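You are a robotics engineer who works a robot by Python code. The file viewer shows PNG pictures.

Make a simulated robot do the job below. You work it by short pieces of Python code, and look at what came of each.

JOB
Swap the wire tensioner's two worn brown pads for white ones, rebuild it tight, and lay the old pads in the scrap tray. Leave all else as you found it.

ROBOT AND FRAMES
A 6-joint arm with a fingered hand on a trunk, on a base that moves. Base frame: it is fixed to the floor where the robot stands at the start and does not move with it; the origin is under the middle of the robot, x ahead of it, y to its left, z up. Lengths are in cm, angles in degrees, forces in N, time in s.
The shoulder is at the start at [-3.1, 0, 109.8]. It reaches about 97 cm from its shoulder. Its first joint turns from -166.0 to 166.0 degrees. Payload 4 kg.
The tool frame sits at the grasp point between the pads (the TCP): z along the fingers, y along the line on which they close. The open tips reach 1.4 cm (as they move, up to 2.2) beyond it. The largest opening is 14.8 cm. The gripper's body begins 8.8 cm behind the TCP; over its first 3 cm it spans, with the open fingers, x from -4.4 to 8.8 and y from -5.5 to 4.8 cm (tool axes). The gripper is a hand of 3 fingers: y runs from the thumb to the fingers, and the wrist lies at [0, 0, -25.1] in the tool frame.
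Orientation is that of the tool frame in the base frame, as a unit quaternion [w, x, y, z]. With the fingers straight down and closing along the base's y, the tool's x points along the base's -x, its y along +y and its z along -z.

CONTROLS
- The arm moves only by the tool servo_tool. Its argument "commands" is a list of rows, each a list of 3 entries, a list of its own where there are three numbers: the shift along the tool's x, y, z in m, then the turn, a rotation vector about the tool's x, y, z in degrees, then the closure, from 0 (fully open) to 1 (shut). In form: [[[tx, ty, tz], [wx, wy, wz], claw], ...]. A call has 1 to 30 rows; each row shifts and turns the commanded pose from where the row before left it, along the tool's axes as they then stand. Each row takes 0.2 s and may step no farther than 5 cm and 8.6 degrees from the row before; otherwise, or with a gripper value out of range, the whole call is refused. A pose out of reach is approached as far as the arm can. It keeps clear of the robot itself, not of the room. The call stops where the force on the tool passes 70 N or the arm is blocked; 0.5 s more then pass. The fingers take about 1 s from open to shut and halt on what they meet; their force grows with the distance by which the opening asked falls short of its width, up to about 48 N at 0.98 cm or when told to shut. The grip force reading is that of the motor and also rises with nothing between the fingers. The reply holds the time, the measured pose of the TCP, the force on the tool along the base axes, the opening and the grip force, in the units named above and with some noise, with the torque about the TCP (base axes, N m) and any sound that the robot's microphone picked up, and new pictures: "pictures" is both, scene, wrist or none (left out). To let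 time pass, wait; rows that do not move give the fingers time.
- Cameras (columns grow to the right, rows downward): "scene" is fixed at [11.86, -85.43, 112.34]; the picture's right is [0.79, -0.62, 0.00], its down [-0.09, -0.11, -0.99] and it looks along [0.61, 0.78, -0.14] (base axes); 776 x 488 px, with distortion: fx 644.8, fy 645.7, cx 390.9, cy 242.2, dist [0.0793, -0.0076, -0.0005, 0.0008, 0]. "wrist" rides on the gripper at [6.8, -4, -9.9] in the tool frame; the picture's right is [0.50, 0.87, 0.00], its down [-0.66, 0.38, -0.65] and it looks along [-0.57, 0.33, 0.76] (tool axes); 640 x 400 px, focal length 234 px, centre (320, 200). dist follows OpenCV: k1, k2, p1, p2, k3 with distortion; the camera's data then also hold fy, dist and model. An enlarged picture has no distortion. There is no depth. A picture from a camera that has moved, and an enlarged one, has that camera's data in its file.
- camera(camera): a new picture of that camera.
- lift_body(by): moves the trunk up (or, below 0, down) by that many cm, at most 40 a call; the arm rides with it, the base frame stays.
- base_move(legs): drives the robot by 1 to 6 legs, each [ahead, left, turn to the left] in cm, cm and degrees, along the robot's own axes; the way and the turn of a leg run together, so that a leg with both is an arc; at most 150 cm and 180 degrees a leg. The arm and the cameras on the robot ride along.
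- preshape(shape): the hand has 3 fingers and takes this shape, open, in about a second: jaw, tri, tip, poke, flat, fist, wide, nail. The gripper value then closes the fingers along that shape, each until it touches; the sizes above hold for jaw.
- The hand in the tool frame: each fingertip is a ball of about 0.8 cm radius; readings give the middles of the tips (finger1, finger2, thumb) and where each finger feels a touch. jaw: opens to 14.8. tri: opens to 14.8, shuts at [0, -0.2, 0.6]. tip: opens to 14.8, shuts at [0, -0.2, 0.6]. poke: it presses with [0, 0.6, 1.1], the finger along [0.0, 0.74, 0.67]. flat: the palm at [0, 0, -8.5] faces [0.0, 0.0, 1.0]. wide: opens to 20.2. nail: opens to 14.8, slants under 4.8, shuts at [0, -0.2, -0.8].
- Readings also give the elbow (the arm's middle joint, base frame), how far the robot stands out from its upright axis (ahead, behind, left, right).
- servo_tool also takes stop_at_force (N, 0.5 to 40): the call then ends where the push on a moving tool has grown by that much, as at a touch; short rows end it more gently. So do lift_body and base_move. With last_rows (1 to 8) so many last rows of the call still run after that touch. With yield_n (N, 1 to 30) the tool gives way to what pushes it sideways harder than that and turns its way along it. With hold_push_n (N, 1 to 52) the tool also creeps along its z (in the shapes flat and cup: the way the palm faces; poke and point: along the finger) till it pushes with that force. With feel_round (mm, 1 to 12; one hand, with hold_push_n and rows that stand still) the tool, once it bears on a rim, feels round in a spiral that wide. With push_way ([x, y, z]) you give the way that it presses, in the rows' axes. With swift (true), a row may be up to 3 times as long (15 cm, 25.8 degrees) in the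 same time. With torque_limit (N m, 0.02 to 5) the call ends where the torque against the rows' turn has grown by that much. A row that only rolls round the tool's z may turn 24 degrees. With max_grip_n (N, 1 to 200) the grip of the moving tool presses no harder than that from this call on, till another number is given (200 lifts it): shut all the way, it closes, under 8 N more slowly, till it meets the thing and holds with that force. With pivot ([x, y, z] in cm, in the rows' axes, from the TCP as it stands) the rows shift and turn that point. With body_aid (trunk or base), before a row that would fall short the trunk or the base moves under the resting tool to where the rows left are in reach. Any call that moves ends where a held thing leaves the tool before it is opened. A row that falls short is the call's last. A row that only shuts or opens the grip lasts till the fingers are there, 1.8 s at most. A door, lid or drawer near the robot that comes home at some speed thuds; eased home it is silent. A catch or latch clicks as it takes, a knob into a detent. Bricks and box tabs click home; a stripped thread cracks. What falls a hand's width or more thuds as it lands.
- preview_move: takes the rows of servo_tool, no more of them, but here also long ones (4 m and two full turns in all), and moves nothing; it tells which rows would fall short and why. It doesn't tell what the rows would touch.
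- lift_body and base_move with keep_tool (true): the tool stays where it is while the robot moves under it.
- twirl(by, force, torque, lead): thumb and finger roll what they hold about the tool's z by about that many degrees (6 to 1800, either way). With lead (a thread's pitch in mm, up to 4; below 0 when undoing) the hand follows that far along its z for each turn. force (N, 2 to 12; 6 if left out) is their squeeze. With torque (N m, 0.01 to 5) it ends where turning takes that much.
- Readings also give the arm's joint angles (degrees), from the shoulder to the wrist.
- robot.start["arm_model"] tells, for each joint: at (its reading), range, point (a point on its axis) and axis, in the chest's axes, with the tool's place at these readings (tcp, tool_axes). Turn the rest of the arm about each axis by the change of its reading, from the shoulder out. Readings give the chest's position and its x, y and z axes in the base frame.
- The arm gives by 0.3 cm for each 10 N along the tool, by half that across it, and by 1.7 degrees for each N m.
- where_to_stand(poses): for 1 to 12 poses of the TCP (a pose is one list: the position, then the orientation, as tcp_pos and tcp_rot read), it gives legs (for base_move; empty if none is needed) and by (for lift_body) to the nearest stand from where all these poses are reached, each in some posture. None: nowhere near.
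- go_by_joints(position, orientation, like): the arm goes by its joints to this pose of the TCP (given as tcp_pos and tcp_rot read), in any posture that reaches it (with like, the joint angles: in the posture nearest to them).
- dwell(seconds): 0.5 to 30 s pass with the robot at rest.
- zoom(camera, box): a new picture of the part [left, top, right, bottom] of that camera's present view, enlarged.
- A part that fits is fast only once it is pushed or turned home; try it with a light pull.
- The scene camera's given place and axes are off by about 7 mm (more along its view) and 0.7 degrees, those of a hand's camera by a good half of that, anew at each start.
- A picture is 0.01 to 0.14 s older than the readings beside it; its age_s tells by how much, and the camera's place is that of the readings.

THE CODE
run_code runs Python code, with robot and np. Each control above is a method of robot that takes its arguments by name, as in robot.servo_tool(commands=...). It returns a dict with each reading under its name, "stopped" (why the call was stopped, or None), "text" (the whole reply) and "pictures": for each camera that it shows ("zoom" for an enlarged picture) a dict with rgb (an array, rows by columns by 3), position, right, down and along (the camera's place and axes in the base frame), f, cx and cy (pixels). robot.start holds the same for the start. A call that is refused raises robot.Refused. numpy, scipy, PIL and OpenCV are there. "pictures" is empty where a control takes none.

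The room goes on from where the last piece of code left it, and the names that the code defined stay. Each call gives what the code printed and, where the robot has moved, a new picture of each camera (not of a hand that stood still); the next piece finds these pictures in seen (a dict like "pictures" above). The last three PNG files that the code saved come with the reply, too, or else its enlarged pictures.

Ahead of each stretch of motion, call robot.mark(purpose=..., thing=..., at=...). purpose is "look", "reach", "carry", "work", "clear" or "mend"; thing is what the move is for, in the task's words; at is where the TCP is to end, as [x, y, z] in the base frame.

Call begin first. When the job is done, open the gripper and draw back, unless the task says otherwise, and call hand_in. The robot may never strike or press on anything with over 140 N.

Request:
begin()

```text
The code runs in /workdir/runs/start0.
time: 0.0
tcp_pos: [30.05, -17.12, 108.81]
tcp_rot: [0.0, 0.0, 1.0, 0.0]
contact_force: [0.3, -0.1, 0.7]
torque: [-0.02, 0.03, 0.02]
finger_gap: 14.82
grasp_force: 0.0
shape: jaw
fingertips: [[7.1, 4.1, 0.63], [-7.07, 4.08, 0.6], [0.04, -8.21, 0.6]]
joint angles: [30.4, -5.8, 0.0, 116.6, 5.1, 61.6, -122.5]
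elbow: [2.74, 0.25, 147.09]
trunk travel left (down, up): [-25.0, 6.7]
robot x, y, heading: [0.23, 0.08, 0.2]
stands out: [38.3, 29.3, 34.7, 26.1]
chest position: [-6.03, -0.05, 110.34]
chest axes: [[0.988, 0.0, -0.1541], [0.0, 1.0, 0.0], [0.1541, 0.0, 0.988]]
at 0 s; pictures: scene, wrist
```

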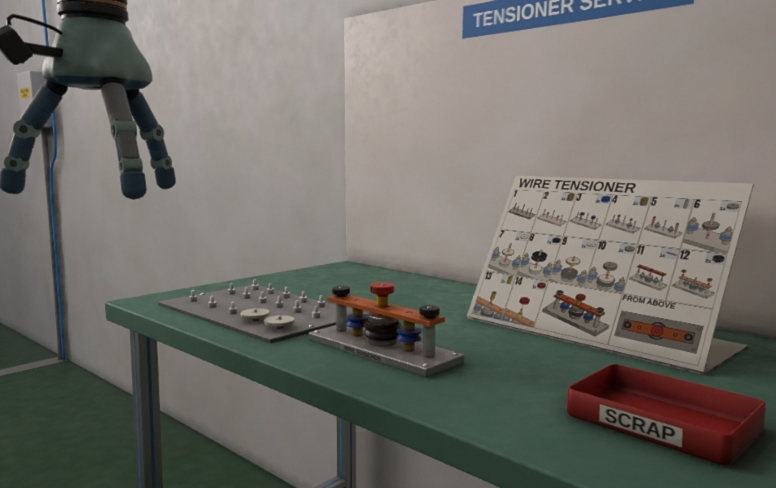

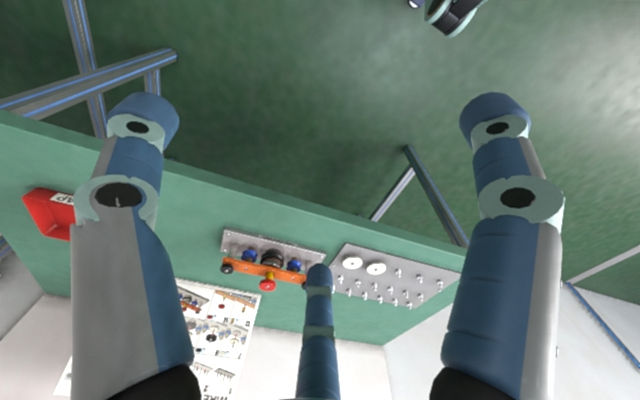

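```python
from PIL import Image
import json
def save(p,name):
    Image.fromarray(np.asarray(p['rgb']).astype(np.uint8)).save(name)
r=robot.zoom(camera='scene',box=[460,165,765,380]); save(r['pictures']['zoom'],'a.png'); print(r['text'])
r=robot.zoom(camera='scene',box=[300,270,480,385]); save(r['pictures']['zoom'],'b.png')
r=robot.zoom(camera='scene',box=[150,260,350,360]); save(r['pictures']['zoom'],'c.png')
print({k:(v if k!='rgb' else v.shape) for k,v in r['pictures']['zoom'].items()})
print(robot.start.keys())
print(robot.start['arm_model'])
```

```text
2.28 times; it has an f, cx and cy of its own
{'position': array([ 11.86, -85.43, 112.34]), 'right': array([ 0.7876, -0.6162,  0.    ]), 'down': array([-0.0859, -0.1097, -0.9902]), 'along': array([ 0.6102,  0.7799, -0.1393]), 'f': 2530.3, 'cx': 936.0, 'cy': -21.2, 'age_s': 0.062, 'rgb': (487, 776, 3)}
dict_keys(['stopped', 'text', 'time', 'tcp_pos', 'tcp_rot', 'contact_force', 'torque', 'finger_gap', 'grasp_force', 'shape', 'fingertips', 'joint angles', 'elbow', 'trunk travel left (down, up)', 'robot x, y, heading', 'stands out', 'chest position', 'chest axes', 'pictures', 'arm_model'])
{'at': [30.4, -5.77, 0.0, 116.64, 5.09, 61.56, -122.52], 'range': [[-164.0, 164.0], [-84.0, 118.0], [0.0, 0.0], [2.0, 147.0], [-164.0, 164.0], [-115.0, 115.0], [-172.0, 172.0]], 'point': [[3.0, 0.0, -16.75], [3.0, 0.0, 0.0], [2.03, 0.57, 11.18], [3.02, -0.01, 37.63], [13.1, -5.92, 37.25], [32.04, -17.03, 28.87], [33.12, -17.03, 21.96]], 'axis': [[0.0, 0.0, -1.0], [0.506, 0.8626, 0.0], [0.0, 0.0, 0.0], [0.506, 0.8626, 0.0], [0.806, -0.4728, -0.3562], [0.5312, 0.8432, 0.0829], [0.1541, 0.0, -0.9881]], 'slides': [False, False, False, False, False, False, False], 'tcp': [35.9, -17.03, 4.11], 'tool_axes': [[-0.9881, 0.0, -0.1541], [0.0, 1.0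, 0.0], [0.1541, 0.0, -0.9881]]}
at 0 s; pictures: a.png, b.png, c.png
```

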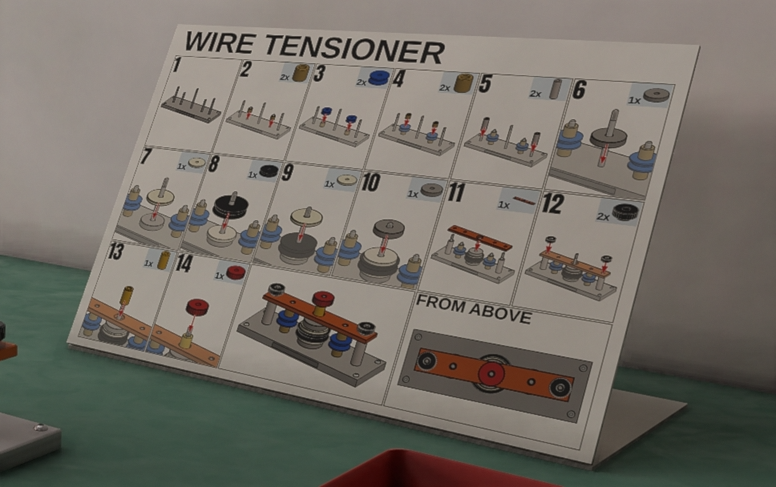

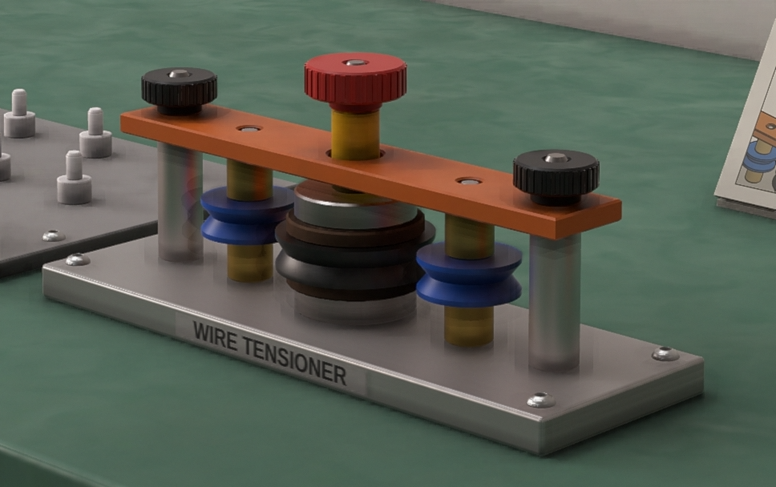

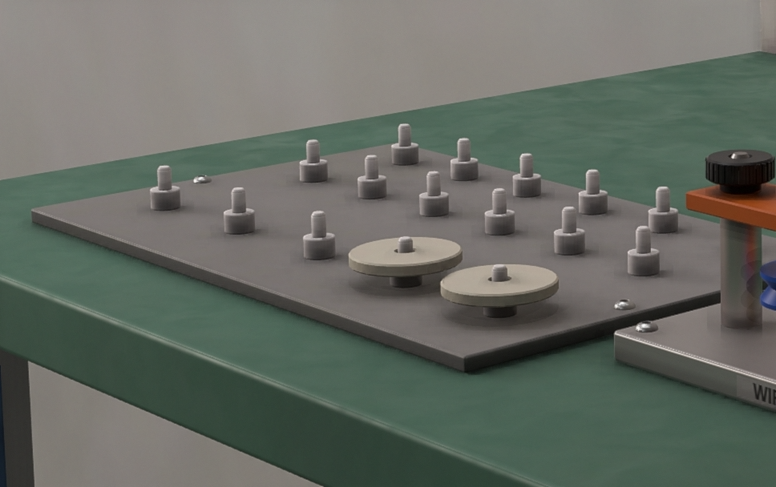

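```python
r=robot.zoom(camera='scene',box=[495,180,630,265]); save(r['pictures']['zoom'],'a.png')
r=robot.zoom(camera='scene',box=[615,185,750,270]); save(r['pictures']['zoom'],'b.png')
r=robot.zoom(camera='scene',box=[480,222,615,307]); save(r['pictures']['zoom'],'c.png')
```

```text
at 0 s; pictures: a.png, b.png, c.png
```

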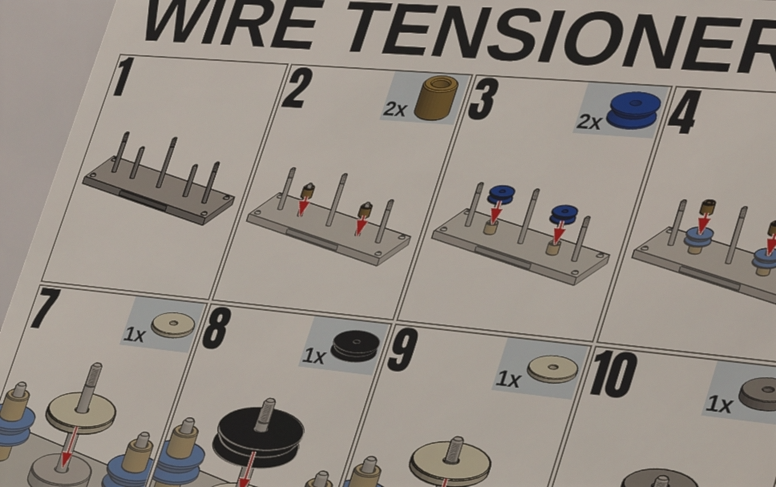

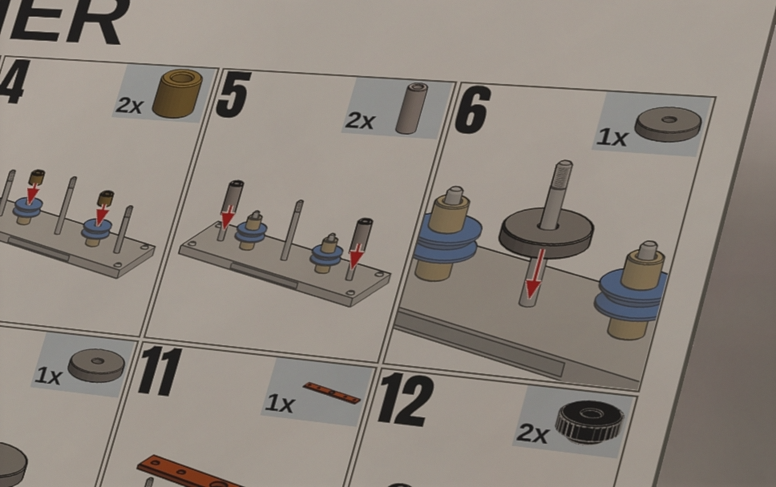

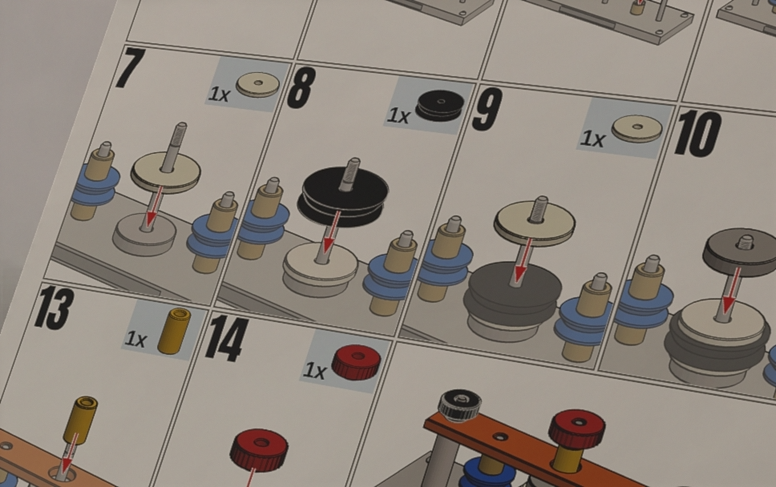

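```python
r=robot.zoom(camera='scene',box=[470,260,605,345]); save(r['pictures']['zoom'],'a.png')
r=robot.zoom(camera='scene',box=[590,235,750,360]); save(r['pictures']['zoom'],'b.png')
r=robot.zoom(camera='scene',box=[320,275,449,356]); save(r['pictures']['zoom'],'c.png')
```

```text
at 0 s; pictures: a.png, b.png, c.png
```

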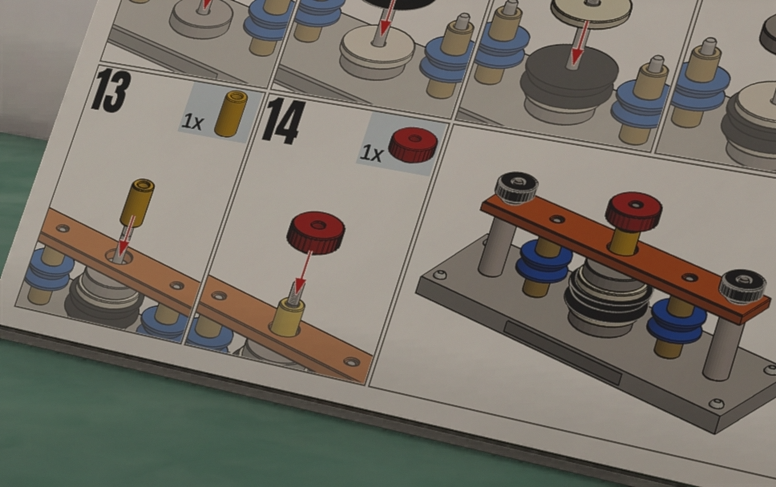

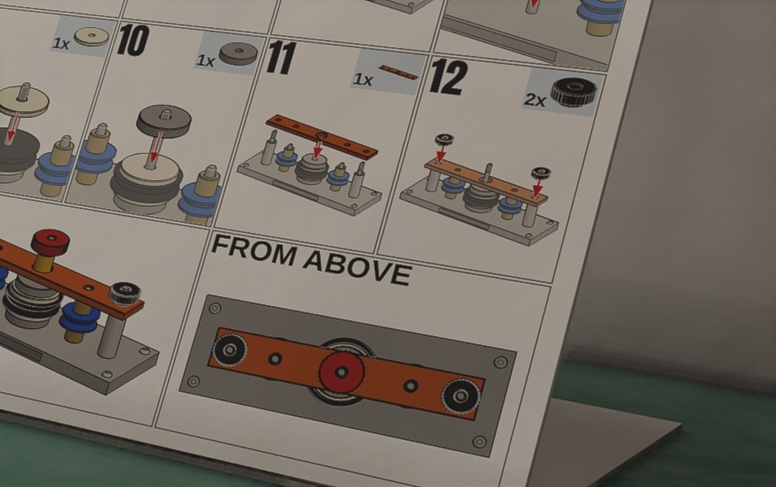

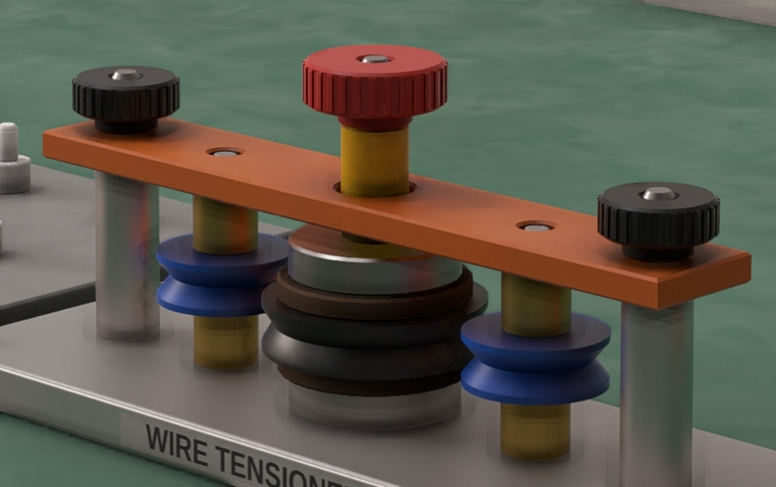

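```python
Z={}
r=robot.zoom(camera='wrist',box=[210,215,340,300]); Z['w0a']=r['pictures']['zoom']; save(Z['w0a'],'a.png')
r=robot.zoom(camera='wrist',box=[320,230,470,324]); Z['w0b']=r['pictures']['zoom']; save(Z['w0b'],'b.png')
r=robot.zoom(camera='wrist',box=[0,160,150,254]); Z['w0c']=r['pictures']['zoom']; save(Z['w0c'],'c.png')
for k in Z: print({a:(v if a!='rgb' else v.shape) for a,v in Z[k].items()})
print({a:(v if a!='rgb' else v.shape) for a,v in robot.start['pictures']['wrist'].items()})
print({a:(v if a!='rgb' else v.shape) for a,v in robot.start['pictures']['scene'].items()})
```

```text
{'position': array([ 23.24, -21.05, 118.74]), 'right': array([-4.991e-01,  8.665e-01, -2.000e-04]), 'down': array([0.6555, 0.3777, 0.6539]), 'along': array([ 0.5668,  0.3262, -0.7566]), 'f': 1103.3, 'cx': 531.8, 'cy': -70.6, 'age_s': 0.016, 'rgb': (400, 640, 3)}
{'position': array([ 23.24, -21.05, 118.74]), 'right': array([-4.991e-01,  8.665e-01, -2.000e-04]), 'down': array([0.6555, 0.3777, 0.6539]), 'along': array([ 0.5668,  0.3262, -0.7566]), 'f': 997.7, 'cx': 0.9, 'cy': -127.7, 'age_s': 0.016, 'rgb': (400, 640, 3)}
{'position': array([ 23.24, -21.05, 118.74]), 'right': array([-4.991e-01,  8.665e-01, -2.000e-04]), 'down': array([0.6555, 0.3777, 0.6539]), 'along': array([ 0.5668,  0.3262, -0.7566]), 'f': 997.7, 'cx': 1361.7, 'cy': 170.2, 'age_s': 0.016, 'rgb': (400, 640, 3)}
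{'position': array([ 23.24, -21.05, 118.74]), 'right': array([-4.991e-01,  8.665e-01, -2.000e-04]), 'down': array([0.6555, 0.3777, 0.6539]), 'along': array([ 0.5668,  0.3262, -0.7566]), 'f': 234.5, 'cx': 320.0, 'cy': 200.0, 'age_s': 0.016, 'rgb': (400, 640, 3)}
{'position': array([ 11.86, -85.43, 112.34]), 'right': array([ 0.7876, -0.6162,  0.    ]), 'down': array([-0.0859, -0.1097, -0.9902]), 'along': array([ 0.6102,  0.7799, -0.1393]), 'f': 644.8, 'cx': 390.9, 'cy': 242.2, 'fy': 645.7, 'dist': array([ 0.0793, -0.0076, -0.0005,  0.0008,  0.    ]), 'model': 'radial', 'age_s': 0.062, 'rgb': (488, 776, 3)}
at 0 s; pictures: a.png, b.png, c.png
```

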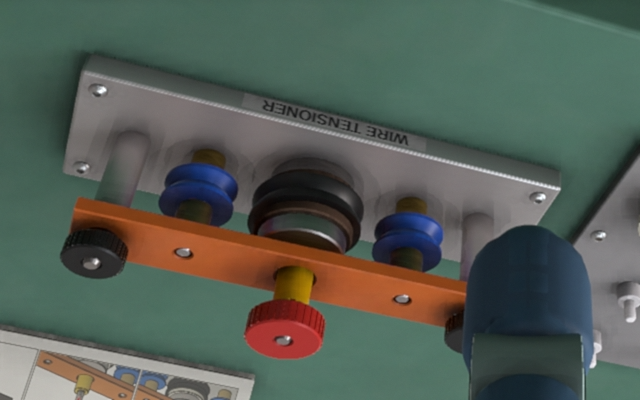

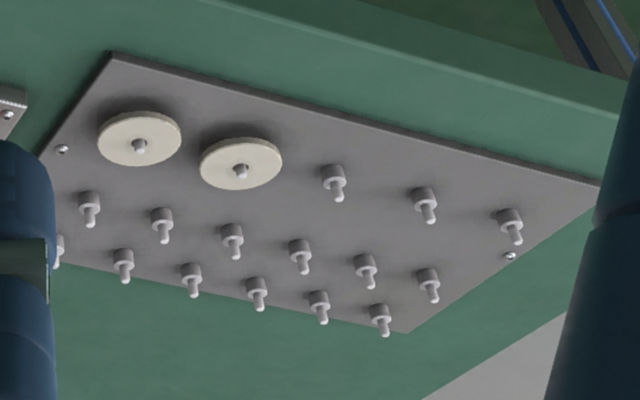

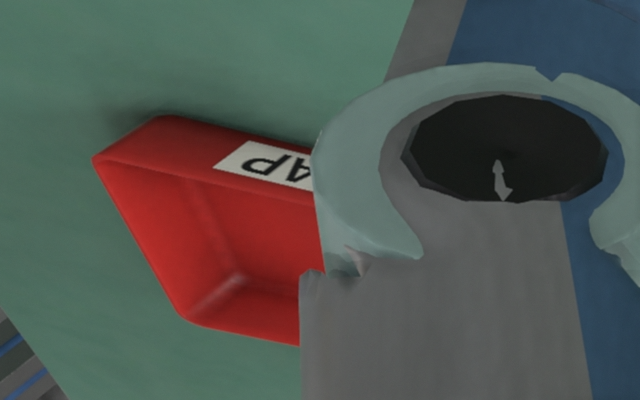

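```python
Z['s0a']=robot.zoom(camera='scene',box=[300,270,480,385])['pictures']['zoom']
Z['s0b']=robot.zoom(camera='scene',box=[150,260,350,360])['pictures']['zoom']
Z['s0c']=robot.zoom(camera='scene',box=[320,275,449,356])['pictures']['zoom']
Z['s0d']=robot.zoom(camera='scene',box=[555,345,776,484])['pictures']['zoom']; save(Z['s0d'],'a.png')
def ray(p,u,v):
    d=np.array(p['along'])+np.array(p['right'])*(u-p['cx'])/p['f']+np.array(p['down'])*(v-p['cy'])/p['f']
    return np.array(p['position'],float),d/np.linalg.norm(d)
def tri(*obs):
    A=np.zeros((3,3));b=np.zeros(3);R=[]
    for p,u,v in obs:
        o,d=ray(p,u,v);M=np.eye(3)-np.outer(d,d);A+=M;b+=M@o;R.append((o,M))
    x=np.linalg.solve(A,b)
    return x,[round(float(np.linalg.norm(M@(x-o))),2) for o,M in R]
def proj(p,x):
    d=np.array(x,float)-np.array(p['position']);z=d@np.array(p['along'])
    return np.array([p['cx']+p['f']*(d@np.array(p['right']))/z,p['cy']+p['f']*(d@np.array(p['down']))/z])
def onz(p,u,v,z):
    o,d=ray(p,u,v);return o+d*(z-o[2])/d[2]
np.set_printoptions(precision=2,suppress=True,linewidth=150)
P={
'red':((Z['s0a'],356,62),(Z['w0a'],283,341)),
'nutR':((Z['s0a'],556,158),(Z['w0a'],91,264)),
'pinR':((Z['s0a'],468,181),(Z['w0a'],184,253)),
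'pinL':((Z['s0a'],249,128),(Z['w0a'],403,299)),
'scrFR':((Z['s0a'],541,398),(Z['w0a'],97,91)),
'scrBR':((Z['s0a'],664,352),(Z['w0a'],82,168)),
'scrFL':((Z['s0a'],77,258),(Z['w0a'],538,198)),
'pad1':((Z['s0b'],500,267),(Z['w0b'],139,149)),
'pad2':((Z['s0b'],405,239),(Z['w0b'],242,174)),
'p3':((Z['s0b'],318,213),(Z['w0b'],339,198)),
'p4':((Z['s0b'],238,189),(Z['w0b'],431,220)),
'p5':((Z['s0b'],165,168),(Z['w0b'],518,241)),
'q1':((Z['s0b'],643,228),(Z['w0b'],90,224)),
'q2':((Z['s0b'],569,209),(Z['w0b'],164,240)),
'q6':((Z['s0b'],313,141),(Z['w0b'],434,300)),
'r6':((Z['s0b'],404,126),(Z['w0b'],386,334)),
'boardcorner':((Z['s0b'],467,360),(Z['w0b'],112,56)),
}
for k,v in P.items(): print(k,*tri(*v))
```

```text
red [71.75 -6.77 91.79] [0.03, 0.03]
nutR [ 73.28 -16.14  89.76] [0.03, 0.03]
pinR [ 72.6  -12.21  88.27] [0.04, 0.04]
pinL [70.83 -1.23 88.42] [0.03, 0.03]
scrFR [ 70.3  -18.85  82.52] [0.03, 0.03]
scrBR [ 76.9  -17.83  82.53] [0.01, 0.01]
scrFL [66.52  4.31 82.88] [0.1, 0.1]
pad1 [63.7  11.84 84.34] [0.12, 0.12]
pad2 [62.57 18.74 84.45] [0.14, 0.14]
p3 [61.45 25.57 84.58] [0.17, 0.17]
p4 [60.31 32.33 84.7 ] [0.18, 0.18]
p5 [59.3  39.22 84.72] [0.2, 0.2]
q1 [72.29 13.95 84.39] [0.08, 0.08]
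q2 [71.4  19.24 84.46] [0.09, 0.09]
q6 [67.81 40.19 84.89] [0.17, 0.17]
r6 [73.62 41.22 84.82] [0.14, 0.14]
boardcorner [59.71  7.45 81.87] [0.11, 0.11]
at 0 s; pictures: a.png
```

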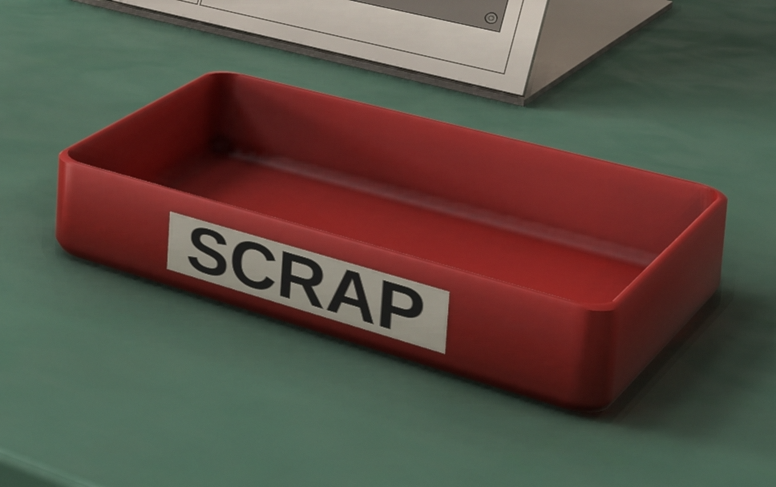

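```python
import cv2
from scipy.spatial.transform import Rotation as Rot
S0=robot.start['pictures']['scene']; W0=robot.start['pictures']['wrist']
def sray(u,v):
    K=np.array([[644.8,0,390.9],[0,645.7,242.2],[0,0,1]])
    q=cv2.undistortPoints(np.array([[[u,v]]],float),K,np.array(S0['dist']))[0,0]
    return 390.9+644.8*q[0],242.2+644.8*q[1]
zt=81.1
for uv in [(106,302),(300,389),(520,484),(346,262)]: print('edge scene',onz(S0,*sray(*uv),zt))
for uv in [(0,122),(200,182),(440,252)]: print('edge wrist',onz(W0,*uv,zt))
p=Z['s0d']
print('tray bottom corners',onz(p,62,252,zt),onz(p,600,412,zt))
print('tray rim',tri((p,610,308),(Z['w0c'],96,160)),tri((p,724,195),(Z['w0c'],185,319)))
for uv in [(62,155),(215,72),(724,195),(610,308)]: print(onz(p,*uv,84.5))
print('card',onz(S0,*sray(468,318),zt),onz(S0,*sray(704,372),zt))
def qdown(yaw):
    R=Rot.from_euler('z',yaw,degrees=True)*Rot.from_quat([0,1,0,0])
    x,y,z,w=R.as_quat();return [w,x,y,z]
poses=[[71.75,-6.8,z]+qdown(-21) for z in (84,100)]+[[63.7,11.8,84]+qdown(-21),[60.3,32.3,84]+qdown(-21),[69,30,98]+qdown(-21),[73,-48,84]+qdown(-21),[73,-48,98]+qdown(-21)]
print(robot.where_to_stand(poses=poses)['text'])
r=robot.zoom(camera='scene',box=[0,0,320,210]); save(r['pictures']['zoom'],'a.png')
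r=robot.zoom(camera='scene',box=[80,110,210,205]); save(r['pictures']['zoom'],'b.png'); Z['hand0']=r['pictures']['zoom']
for t in robot.start['fingertips']:
    w=np.array(robot.start['tcp_pos'])+Rot.from_quat([0,1,0,0]).apply(t); print(w,proj(Z['hand0'],w),Z['hand0']['f']/((w-S0['position'])@S0['along']))
```

```text
edge scene [47.11 55.73 81.1 ]
edge scene [ 53.16 -13.07  81.1 ]
edge scene [ 57.24 -47.23  81.1 ]
edge scene [113.64  65.46  81.1 ]
edge wrist [ 63.04 -59.    81.1 ]
edge wrist [ 59.26 -27.87  81.1 ]
edge wrist [51.35 31.46 81.1 ]
tray bottom corners [ 74.14 -40.17  81.1 ] [ 76.88 -56.98  81.1 ]
tray rim (array([ 77.85, -56.6 ,  83.85]), [0.03, 0.03]) (array([ 89.5 , -54.86,  83.94]), [0.03, 0.03])
[ 74.14 -40.02  84.5 ]
[ 85.87 -38.17  84.5 ]
[ 88.03 -55.44  84.5 ]
[ 76.42 -57.24  84.5 ]
card [96.79 -0.56 81.1 ] [102.27 -41.95  81.1 ]
legs: [[37.5, -7.5, 0.0]]
by: 0.0
[ 22.95 -13.02 108.18] [-231.9   426.25] 52.20062029956048
[ 37.12 -13.04 108.21] [504.93 398.7 ] 45.984644932809324
[ 30.01 -25.33 108.21] [346.9  444.34] 56.92518333441012
at 0 s; pictures: scene, wrist, a.png, b.png
```

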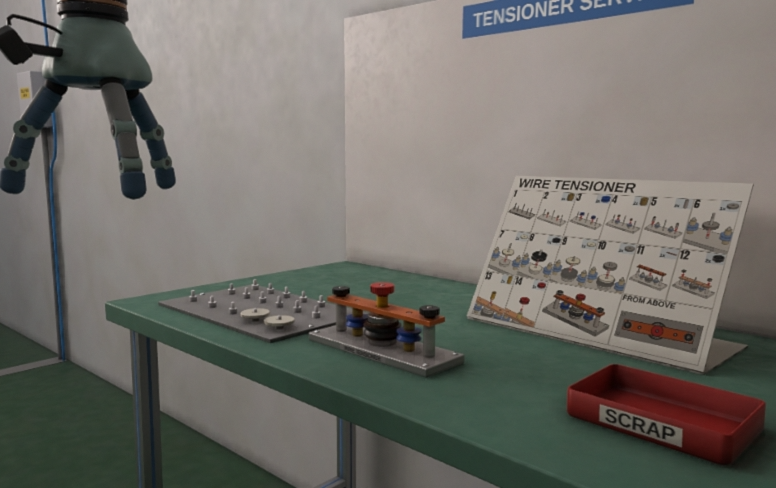

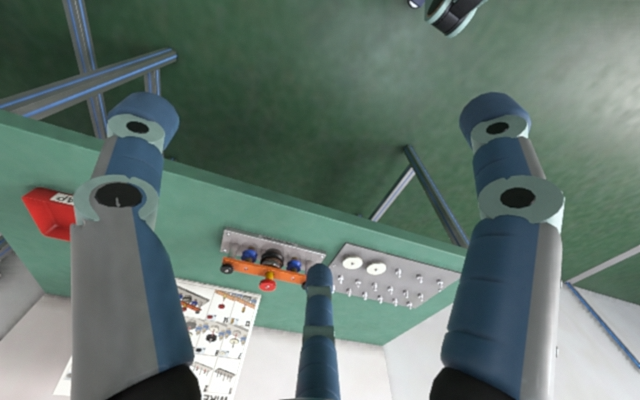

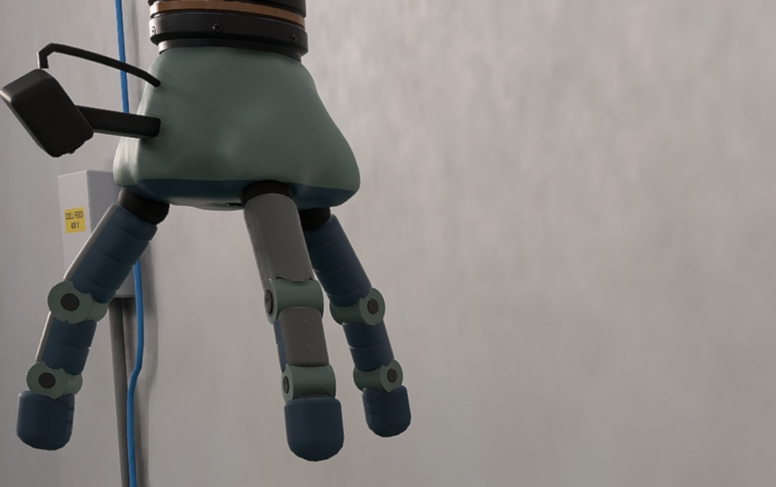

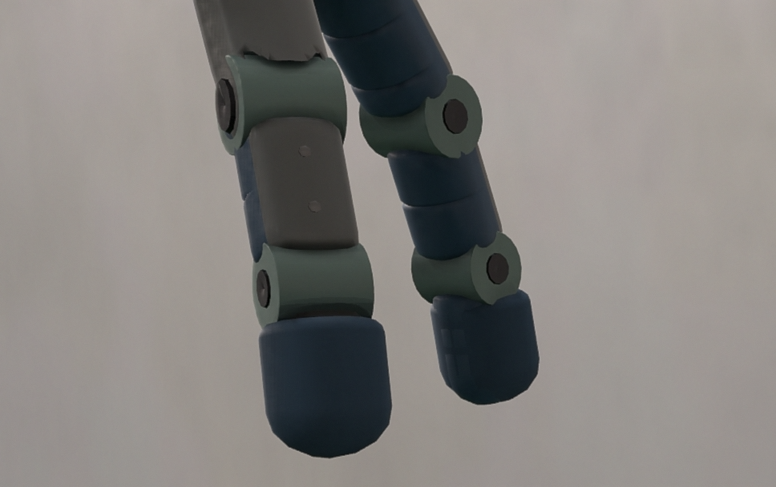

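```python
for ps in ([[81.8,-51,83]+qdown(-21),[81.8,-51,92]+qdown(-21),[60.3,32.3,84]+qdown(-21),[71.75,-6.8,100]+qdown(-21)],
           [[71.75,-6.8,100]+qdown(-21),[71.75,-6.8,84]+qdown(-21)],
           [[95,-6.8,84]+qdown(-21)],[[105,-26.8,95]+qdown(-21)]):
    print(robot.where_to_stand(poses=ps)['text'].replace('\n',' '))
print(onz(W0,450,20,5),onz(W0,450,20,10))
AM=robot.start['arm_model']
def fk(q):
    T=np.eye(4)
    for i in range(7):
        ax=np.array(AM['axis'][i],float)
        if np.linalg.norm(ax)<.5: continue
        R=Rot.from_rotvec(ax/np.linalg.norm(ax)*np.radians(q[i]-AM['at'][i])).as_matrix();p=np.array(AM['point'][i])
        M=np.eye(4);M[:3,:3]=R;M[:3,3]=p-R@p;T=T@M
    return T[:3,:3]@np.array(AM['tcp'])+T[:3,3],T[:3,:3]@np.array(AM['tool_axes']).T
from scipy.optimize import least_squares
C=np.array(robot.start['chest axes']).T;cp=np.array(robot.start['chest position'])
def Rdown(yaw): return (Rot.from_euler('z',yaw,degrees=True)*Rot.from_quat([0,1,0,0]))
def ik(p,yaw,stand):
    def f(q):
        t,R=fk(q);return np.r_[C@t+cp+np.array([*stand,0])-p,30*(Rot.from_matrix(C@R)*Rdown(yaw).inv()).as_rotvec()]
    s=least_squares(f,[0,20,0,90,0,60,-70]);return s.x,s.cost
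for st in [(30,-12),(33,-12)]:
    for p in [(71.75,-6.8,84),(71.75,-6.8,100),(81.8,-51,83),(81.8,-51,92),(60.3,32.3,84),(69,30,96)]:
        print(st,p,*ik(np.array(p),-21,st))
```

```text
legs: [[45.0, -15.0, 0.0]] by: 0.0
legs: [[22.5, 0.0, 0.0]] by: 0.0
legs: [[45.0, 0.0, 0.0]] by: 0.0
legs: [[52.5, -37.5, 0.0]] by: 0.0
[ 3.99 25.64  5.  ] [ 4.83 23.59 10.  ]
(30, -12) (71.75, -6.8, 84) [ -6.73  27.79   0.   115.06  -2.18  28.36 -60.43] 6.050117845631882e-16
(30, -12) (71.75, -6.8, 100) [ -7.12  10.47   0.   109.94  -1.41  50.8  -61.06] 4.461707602841408e-15
(30, -12) (81.8, -51, 83) [  35.56   57.81   -0.     55.3     5.96   59.79 -107.23] 4.2060236217564664e-15
(30, -12) (81.8, -51, 92) [  36.27   50.95    0.     53.73    5.64   68.24 -107.02] 5.784153423168916e-17
(30, -12) (60.3, 32.3, 84) [-53.26  41.64   0.    92.04 -10.74  41.49  -7.98] 2.857907125877081e-15
(30, -12) (69, 30, 96) [-46.53  35.54  -0.    78.7   -7.43  59.85 -19.06] 1.0975862731794106e-16
(33, -12) (71.75, -6.8, 84) [ -7.21  25.24   0.   120.98  -2.62  25.01 -59.5 ] 2.262592514091109e-16
(33, -12) (71.75, -6.8, 100) [ -7.66   6.65   0.   115.73  -1.56  48.83 -60.4 ] 3.684697738952485e-15
(33, -12) (81.8, -51, 83) [  37.09   53.5    -0.     64.75    6.53   54.82 -109.53] 3.337988482867828e-16
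(33, -12) (81.8, -51, 92) [  37.85   95.41    0.    -39.25    6.08  116.69 -103.77] 3.04562889598972e-17
(33, -12) (60.3, 32.3, 84) [-55.8   40.02   0.    96.26 -11.61  39.28  -4.48] 6.3262997788405436e-15
(33, -12) (69, 30, 96) [-48.74  32.73   0.    84.39  -7.91  57.26 -16.3 ] 1.6349047989025394e-15
at 0 s; pictures: scene, wrist
```

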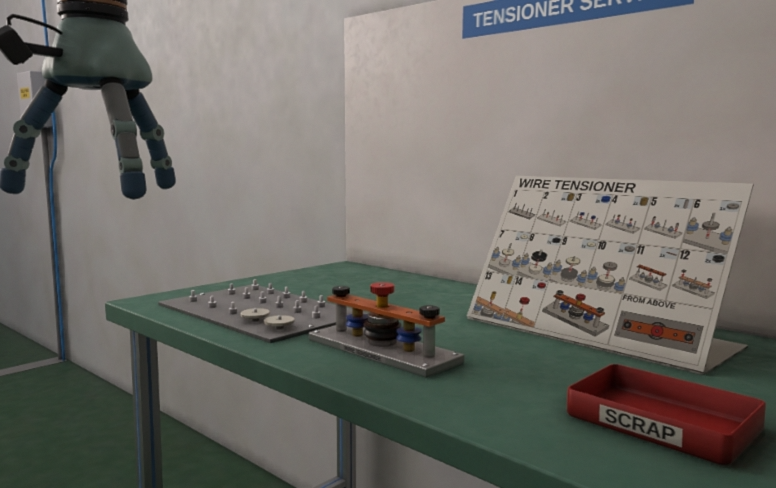

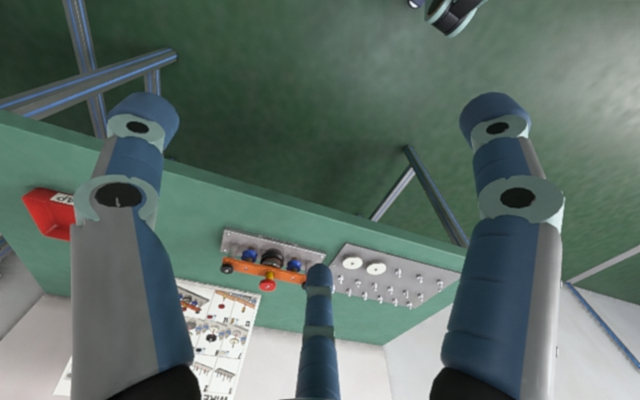

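```python
r=robot.zoom(camera='wrist',box=[380,0,540,100]); save(r['pictures']['zoom'],'a.png')
def Rq(q): return Rot.from_quat([q[1],q[2],q[3],q[0]])
def rowto(p0,R0,p1,R1,g):
    return [list(R0.inv().apply(np.array(p1)-np.array(p0))/100),list(np.degrees((R0.inv()*R1).as_rotvec())),g]
p0=np.array(robot.start['tcp_pos']);R0=Rq(robot.start['tcp_rot'])
for st in [(28,-12),(31,-12)]:
  for p in [(81.8,-51,92),(81.8,-51,83),(71.75,-6.8,84),(60.3,32.3,84),(63.7,11.8,84)]:
    p=np.array(p)-np.array([*st,0])
    print(st,p,robot.preview_move(commands=[rowto(p0,R0,p,Rdown(-21),0)])['text'])
```

```text
(28, -12) [ 53.8 -39.   92. ] every row is in reach
fingertips at the last pose, as now bent (base frame): [[48.7, -32.5, 91.4], [61.9, -37.6, 91.4], [50.9, -46.6, 91.4]]
(28, -12) [ 53.8 -39.   83. ] every row is in reach
fingertips at the last pose, as now bent (base frame): [[48.7, -32.5, 82.4], [61.9, -37.6, 82.4], [50.9, -46.6, 82.4]]
(28, -12) [43.75  5.2  84.  ] every row is in reach
fingertips at the last pose, as now bent (base frame): [[38.6, 11.7, 83.4], [51.9, 6.6, 83.4], [40.8, -2.4, 83.4]]
(28, -12) [32.3 44.3 84. ] every row is in reach
fingertips at the last pose, as now bent (base frame): [[27.2, 50.8, 83.4], [40.4, 45.7, 83.4], [29.4, 36.7, 83.4]]
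(28, -12) [35.7 23.8 84. ] every row is in reach
fingertips at the last pose, as now bent (base frame): [[30.6, 30.3, 83.4], [43.8, 25.2, 83.4], [32.8, 16.2, 83.4]]
(31, -12) [ 50.8 -39.   92. ] every row is in reach
fingertips at the last pose, as now bent (base frame): [[45.7, -32.5, 91.4], [58.9, -37.6, 91.4], [47.9, -46.6, 91.4]]
(31, -12) [ 50.8 -39.   83. ] every row is in reach
fingertips at the last pose, as now bent (base frame): [[45.7, -32.5, 82.4], [58.9, -37.6, 82.4], [47.9, -46.6, 82.4]]
(31, -12) [40.75  5.2  84.  ] every row is in reach
fingertips at the last pose, as now bent (base frame): [[35.6, 11.7, 83.4], [48.9, 6.6, 83.4], [37.8, -2.4, 83.4]]
(31, -12) [29.3 44.3 84. ] every row is in reach
fingertips at the last pose, as now bent (base frame): [[24.2, 50.8, 83.4], [37.4, 45.7, 83.4], [26.4, 36.7, 83.4]]
(31, -12) [32.7 23.8 84. ] every row is in reach
fingertips at the last pose, as now bent (base frame): [[27.6, 30.3, 83.4], [40.8, 25.2, 83.4], [29.8, 16.2, 83.4]]
at 0 s; pictures: scene, wrist, a.png
```

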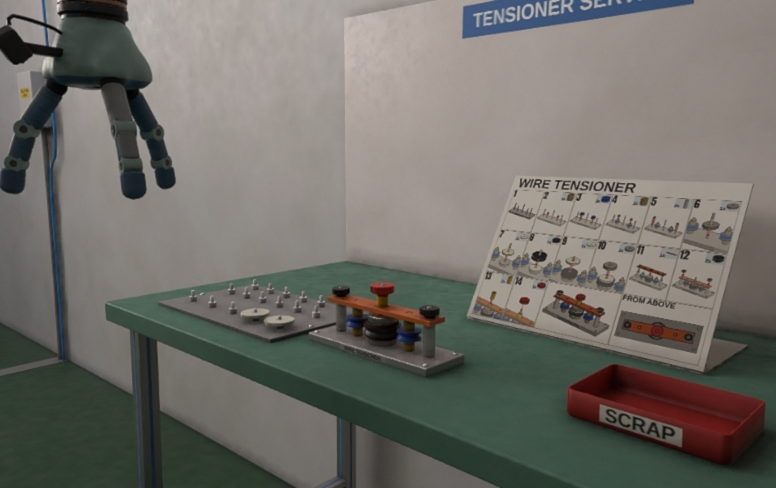

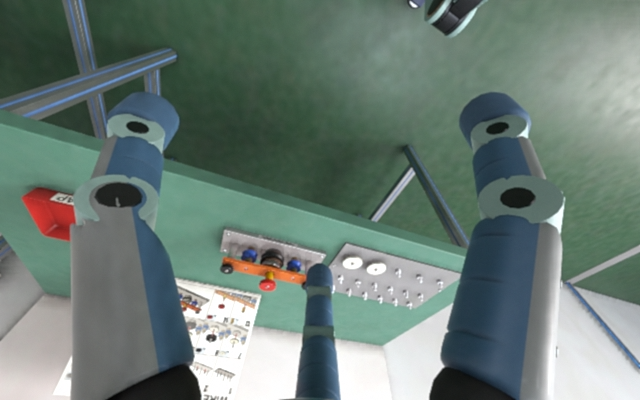

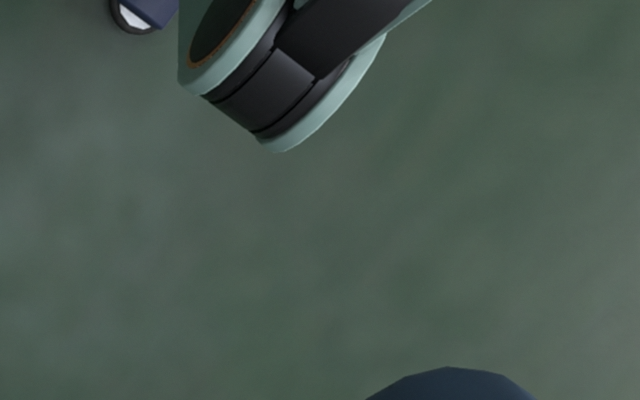

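```python
LOG=[]
def show(r,full=False):
    global cur
    cur=r; LOG.append({k:v for k,v in r.items() if k!='pictures'})
    if full: print(r['text']); return r
    R=Rq(r['tcp_rot']); e=(R*Rdown(0).inv()).as_euler('xyz',degrees=True)
    print('t',r['time'],'p',r['tcp_pos'],'rpy',e,'F',r['contact_force'],'T',r['torque'],'gap',r['finger_gap'],'gf',r['grasp_force'],'stop',r['stopped'])
    known=('time','tcp_pos','tcp_rot','contact_force','torque','finger_gap','grasp_force','shape','joint angles','elbow','trunk travel','robot x','stands out','chest')
    for l in r['text'].split('\n'):
        if l.strip() and not l.startswith(known): print('   ',l)
    return r
robot.mark(purpose='reach',thing='red knob of the wire tensioner',at=[60.0,-29.1,108.8])
r=show(robot.base_move(legs=[[30,-12,0]]),True)
```

```text
time: 2.0
tcp_pos: [60.25, -28.74, 108.77]
tcp_rot: [-0.002, -0.002, 1.0, 0.001]
contact_force: [0.4, -0.3, 0.7]
torque: [0.01, 0.05, 0.01]
finger_gap: 14.82
grasp_force: 0.0
shape: jaw
fingertips: [[7.1, 4.1, 0.63], [-7.07, 4.08, 0.6], [0.04, -8.21, 0.6]]
joint angles: [30.4, -5.7, 0.0, 116.6, 5.1, 61.6, -122.5]
elbow: [32.85, -11.92, 146.93]
trunk travel left (down, up): [-25.0, 6.7]
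robot x, y, heading: [29.93, -11.73, 0.4]
stands out: [38.5, 29.2, 34.6, 26.2]
chest position: [24.12, -12.04, 110.32]
chest axes: [[0.9878, 0.0061, -0.1557], [-0.006, 1.0, 0.0007], [0.1557, 0.0002, 0.9878]]
at 2 s; pictures: scene, wrist
```

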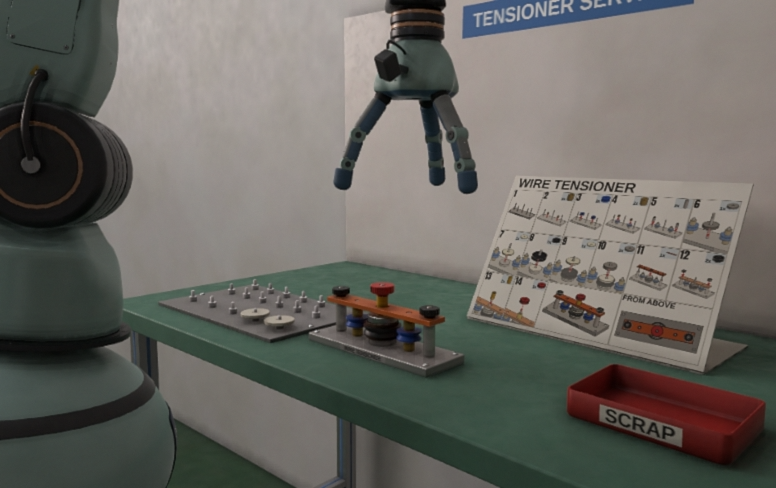

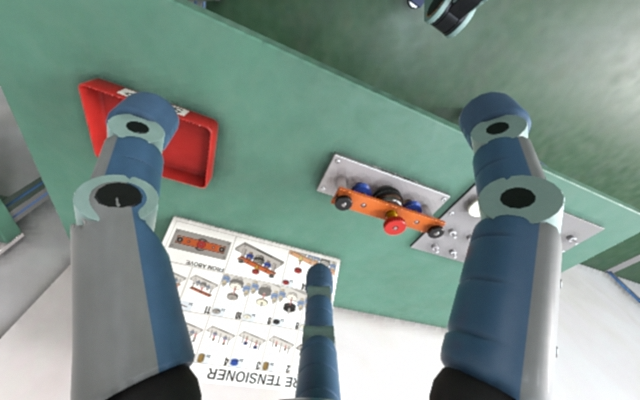

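```python
def zoom(cam,box,key=None,fn=None):
    p=robot.zoom(camera=cam,box=[float(b) for b in box])['pictures']['zoom']
    p['tcp']=np.array(cur['tcp_pos']);p['q']=np.array(cur['tcp_rot']);p['cam']=cam
    if key: Z[key]=p
    if fn: save(p,fn)
    return p
for k in ('w0a','w0b','w0c'): Z[k]['tcp']=np.array(robot.start['tcp_pos']);Z[k]['q']=np.array(robot.start['tcp_rot']);Z[k]['cam']='wrist'
zoom('wrist',[305,145,465,245],'w1a','a.png')
zoom('wrist',[60,70,252,190],'w1b','b.png')
zoom('wrist',[160,205,350,324],'w1c','c.png')
Z['w1']=seen['wrist']
print({a:(v if a!='rgb' else v.shape) for a,v in Z['w1a'].items()})
```

```text
{'position': array([ 53.37, -32.74, 118.78]), 'right': array([-0.51,  0.86,  0.  ]), 'down': array([0.66, 0.38, 0.65]), 'along': array([ 0.56,  0.33, -0.76]), 'f': 937.8, 'cx': 60.0, 'cy': 220.0, 'age_s': 0.039, 'rgb': (400, 640, 3), 'tcp': array([ 60.25, -28.74, 108.77]), 'q': array([-0., -0.,  1.,  0.]), 'cam': 'wrist'}
at 2 s; pictures: a.png, b.png, c.png
```

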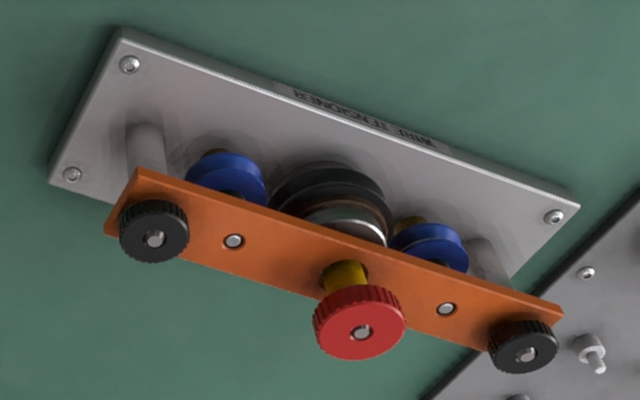

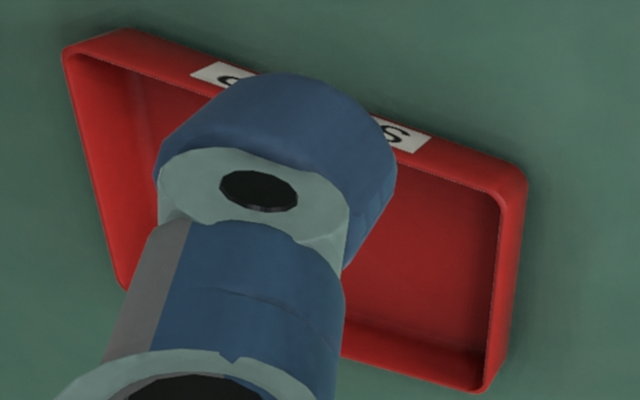

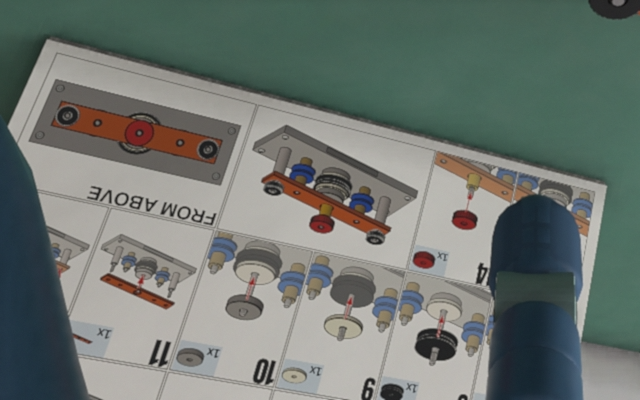

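```python
for k,uv in {'red':(362,333),'nutR':(155,239),'pinR':(234,241),'pinL':(446,309),'scrFR':(129,65),'scrBR':(72,175),'scrFL':(554,217)}.items():
    P[k]=P[k]+((Z['w1a'],*uv),); print(k,*tri(*P[k]),*tri(*P[k][1:]))
def pose():
    return np.array(cur['tcp_pos'],float),Rq(cur['tcp_rot'])
def yaw_now():
    return (pose()[1]*Rdown(0).inv()).as_euler('xyz',degrees=True)[2]
G=[0.0]
def plan(wps,yaw=None,g=None,vmax=20.,acc=45.,rad=3.0,gspan=(0,1),yspan=(0,1),wmax=38.,nmin=1):
    """smooth rows from the measured pose through waypoints (corners rounded)"""
    p0,R0=pose(); R1=Rdown(yaw_now() if yaw is None else yaw)
    pts=[p0]+[np.array(w,float) for w in wps]
    dense=[pts[0]]
    for i in range(1,len(pts)-1):
        a,b,c=pts[i-1],pts[i],pts[i+1]
        ri=rad[i-1] if hasattr(rad,'__len__') else rad
        la,lc=np.linalg.norm(b-a),np.linalg.norm(c-b)
        if la<1e-6 or lc<1e-6: continue
        s=b-(b-a)/la*min(ri,la*(0.9 if i==1 else 0.5)); e=b+(c-b)/lc*min(ri,lc*(0.9 if i==len(pts)-2 else 0.5))
        for t in np.linspace(0,1,15): dense.append((1-t)**2*s+2*t*(1-t)*b+t*t*e)
    dense.append(pts[-1]); dense=np.array(dense)
    s=np.r_[0,np.cumsum(np.linalg.norm(np.diff(dense,axis=0),axis=1)+1e-9)]; L=s[-1]
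    rv=(R0.inv()*R1).as_rotvec(); A=np.degrees(np.linalg.norm(rv))
    T=L/vmax+vmax/acc if L>vmax**2/acc else 2*np.sqrt(L/acc)
    ta=min(vmax/acc,T/2); frac=ta/T if T>0 else .5
    T=max(T,A/wmax/(1-frac)/(yspan[1]-yspan[0])*1.02)
    n=max(nmin,int(np.ceil(T/0.2)))
    def prof(t):
        v=1/(1-frac)
        if t<frac: return .5*v*t*t/frac
        if t>1-frac: return 1-.5*v*(1-t)**2/frac
        return v*(t-frac/2)
    g0=G[0]; g1=g0 if g is None else g
    rows=[];pp,RR=p0,R0
    for i in range(1,n+1):
        u=prof(i/n); p=np.array([np.interp(u*L,s,dense[:,k]) for k in range(3)])
        R=R0*Rot.from_rotvec(rv*np.clip((u-yspan[0])/(yspan[1]-yspan[0]),0,1))
        gg=g0+(g1-g0)*np.clip((u-gspan[0])/(gspan[1]-gspan[0]),0,1)
        row=rowto(pp,RR,p,R,float(gg)); rows.append([[float(x) for x in row[0]],[float(x) for x in row[1]],row[2]]); pp,RR=p,R
    return rows
def run(rows,**kw):
    r=robot.servo_tool(commands=rows,**kw); G[0]=rows[-1][2]; return show(r)
def go(wps,yaw=None,g=None,kw={},**k): return run(plan(wps,yaw,g,**k),**kw)
def mark(purpose,thing,at): robot.mark(purpose=purpose,thing=thing,at=[float(round(a,2)) for a in at])
YAW=-20.8
mark('reach','red knob',[71.75,-6.8,96.5])
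show(robot.preshape(shape='tip'))
go([[70.5,-9,101],[71.75,-6.8,96.5]],YAW,0.5,rad=6)
zoom('wrist',[200,110,440,260],'w2a','a.png')
zoom('scene',[300,200,480,345],'s2a','b.png')
```

```text
red [72.14 -6.59 91.7 ] [0.22, 0.12, 0.22] [72.44 -6.53 91.53] [0.1, 0.1]
nutR [ 73.56 -16.06  89.7 ] [0.17, 0.09, 0.18] [ 73.84 -16.04  89.53] [0.08, 0.08]
pinR [ 72.95 -12.1   88.18] [0.21, 0.1, 0.22] [ 73.28 -12.05  87.97] [0.08, 0.08]
pinL [71.31 -0.96 88.26] [0.26, 0.13, 0.25] [71.66 -0.85 88.02] [0.1, 0.1]
scrFR [ 70.59 -18.76  82.43] [0.18, 0.11, 0.19] [ 70.86 -18.76  82.2 ] [0.09, 0.09]
scrBR [ 77.18 -17.77  82.46] [0.16, 0.1, 0.2] [ 77.56 -17.74  82.16] [0.08, 0.08]
scrFL [67.04  4.69 82.63] [0.31, 0.14, 0.25] [67.31  4.77 82.45] [0.1, 0.1]
t 2.9 p [60.16, -28.71, 108.85] rpy [0.   0.   0.34] F [-0.3, -0.5, -0.3] T [-0.01, 0.01, -0.01] gap 14.82 gf 0.1 stop None
    fingertips: [[7.1, 4.1, 0.63], [-7.07, 4.08, 0.6], [0.04, -8.21, 0.6]]
t 5.3 p [71.74, -6.87, 96.06] rpy [  0.13  -0.09 -20.62] F [-0.5, -0.3, -0.2] T [0.0, 0.01, 0.01] gap 7.22 gf 0.1 stop None
    fingertips: [[3.72, 2.12, 0.59], [-3.72, 2.11, 0.56], [0.06, -4.4, 0.62]]
    joints allow a turn about the tool's z of: [230.0, -110.0]
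at 5 s; pictures: scene, wrist, a.png, b.png
```

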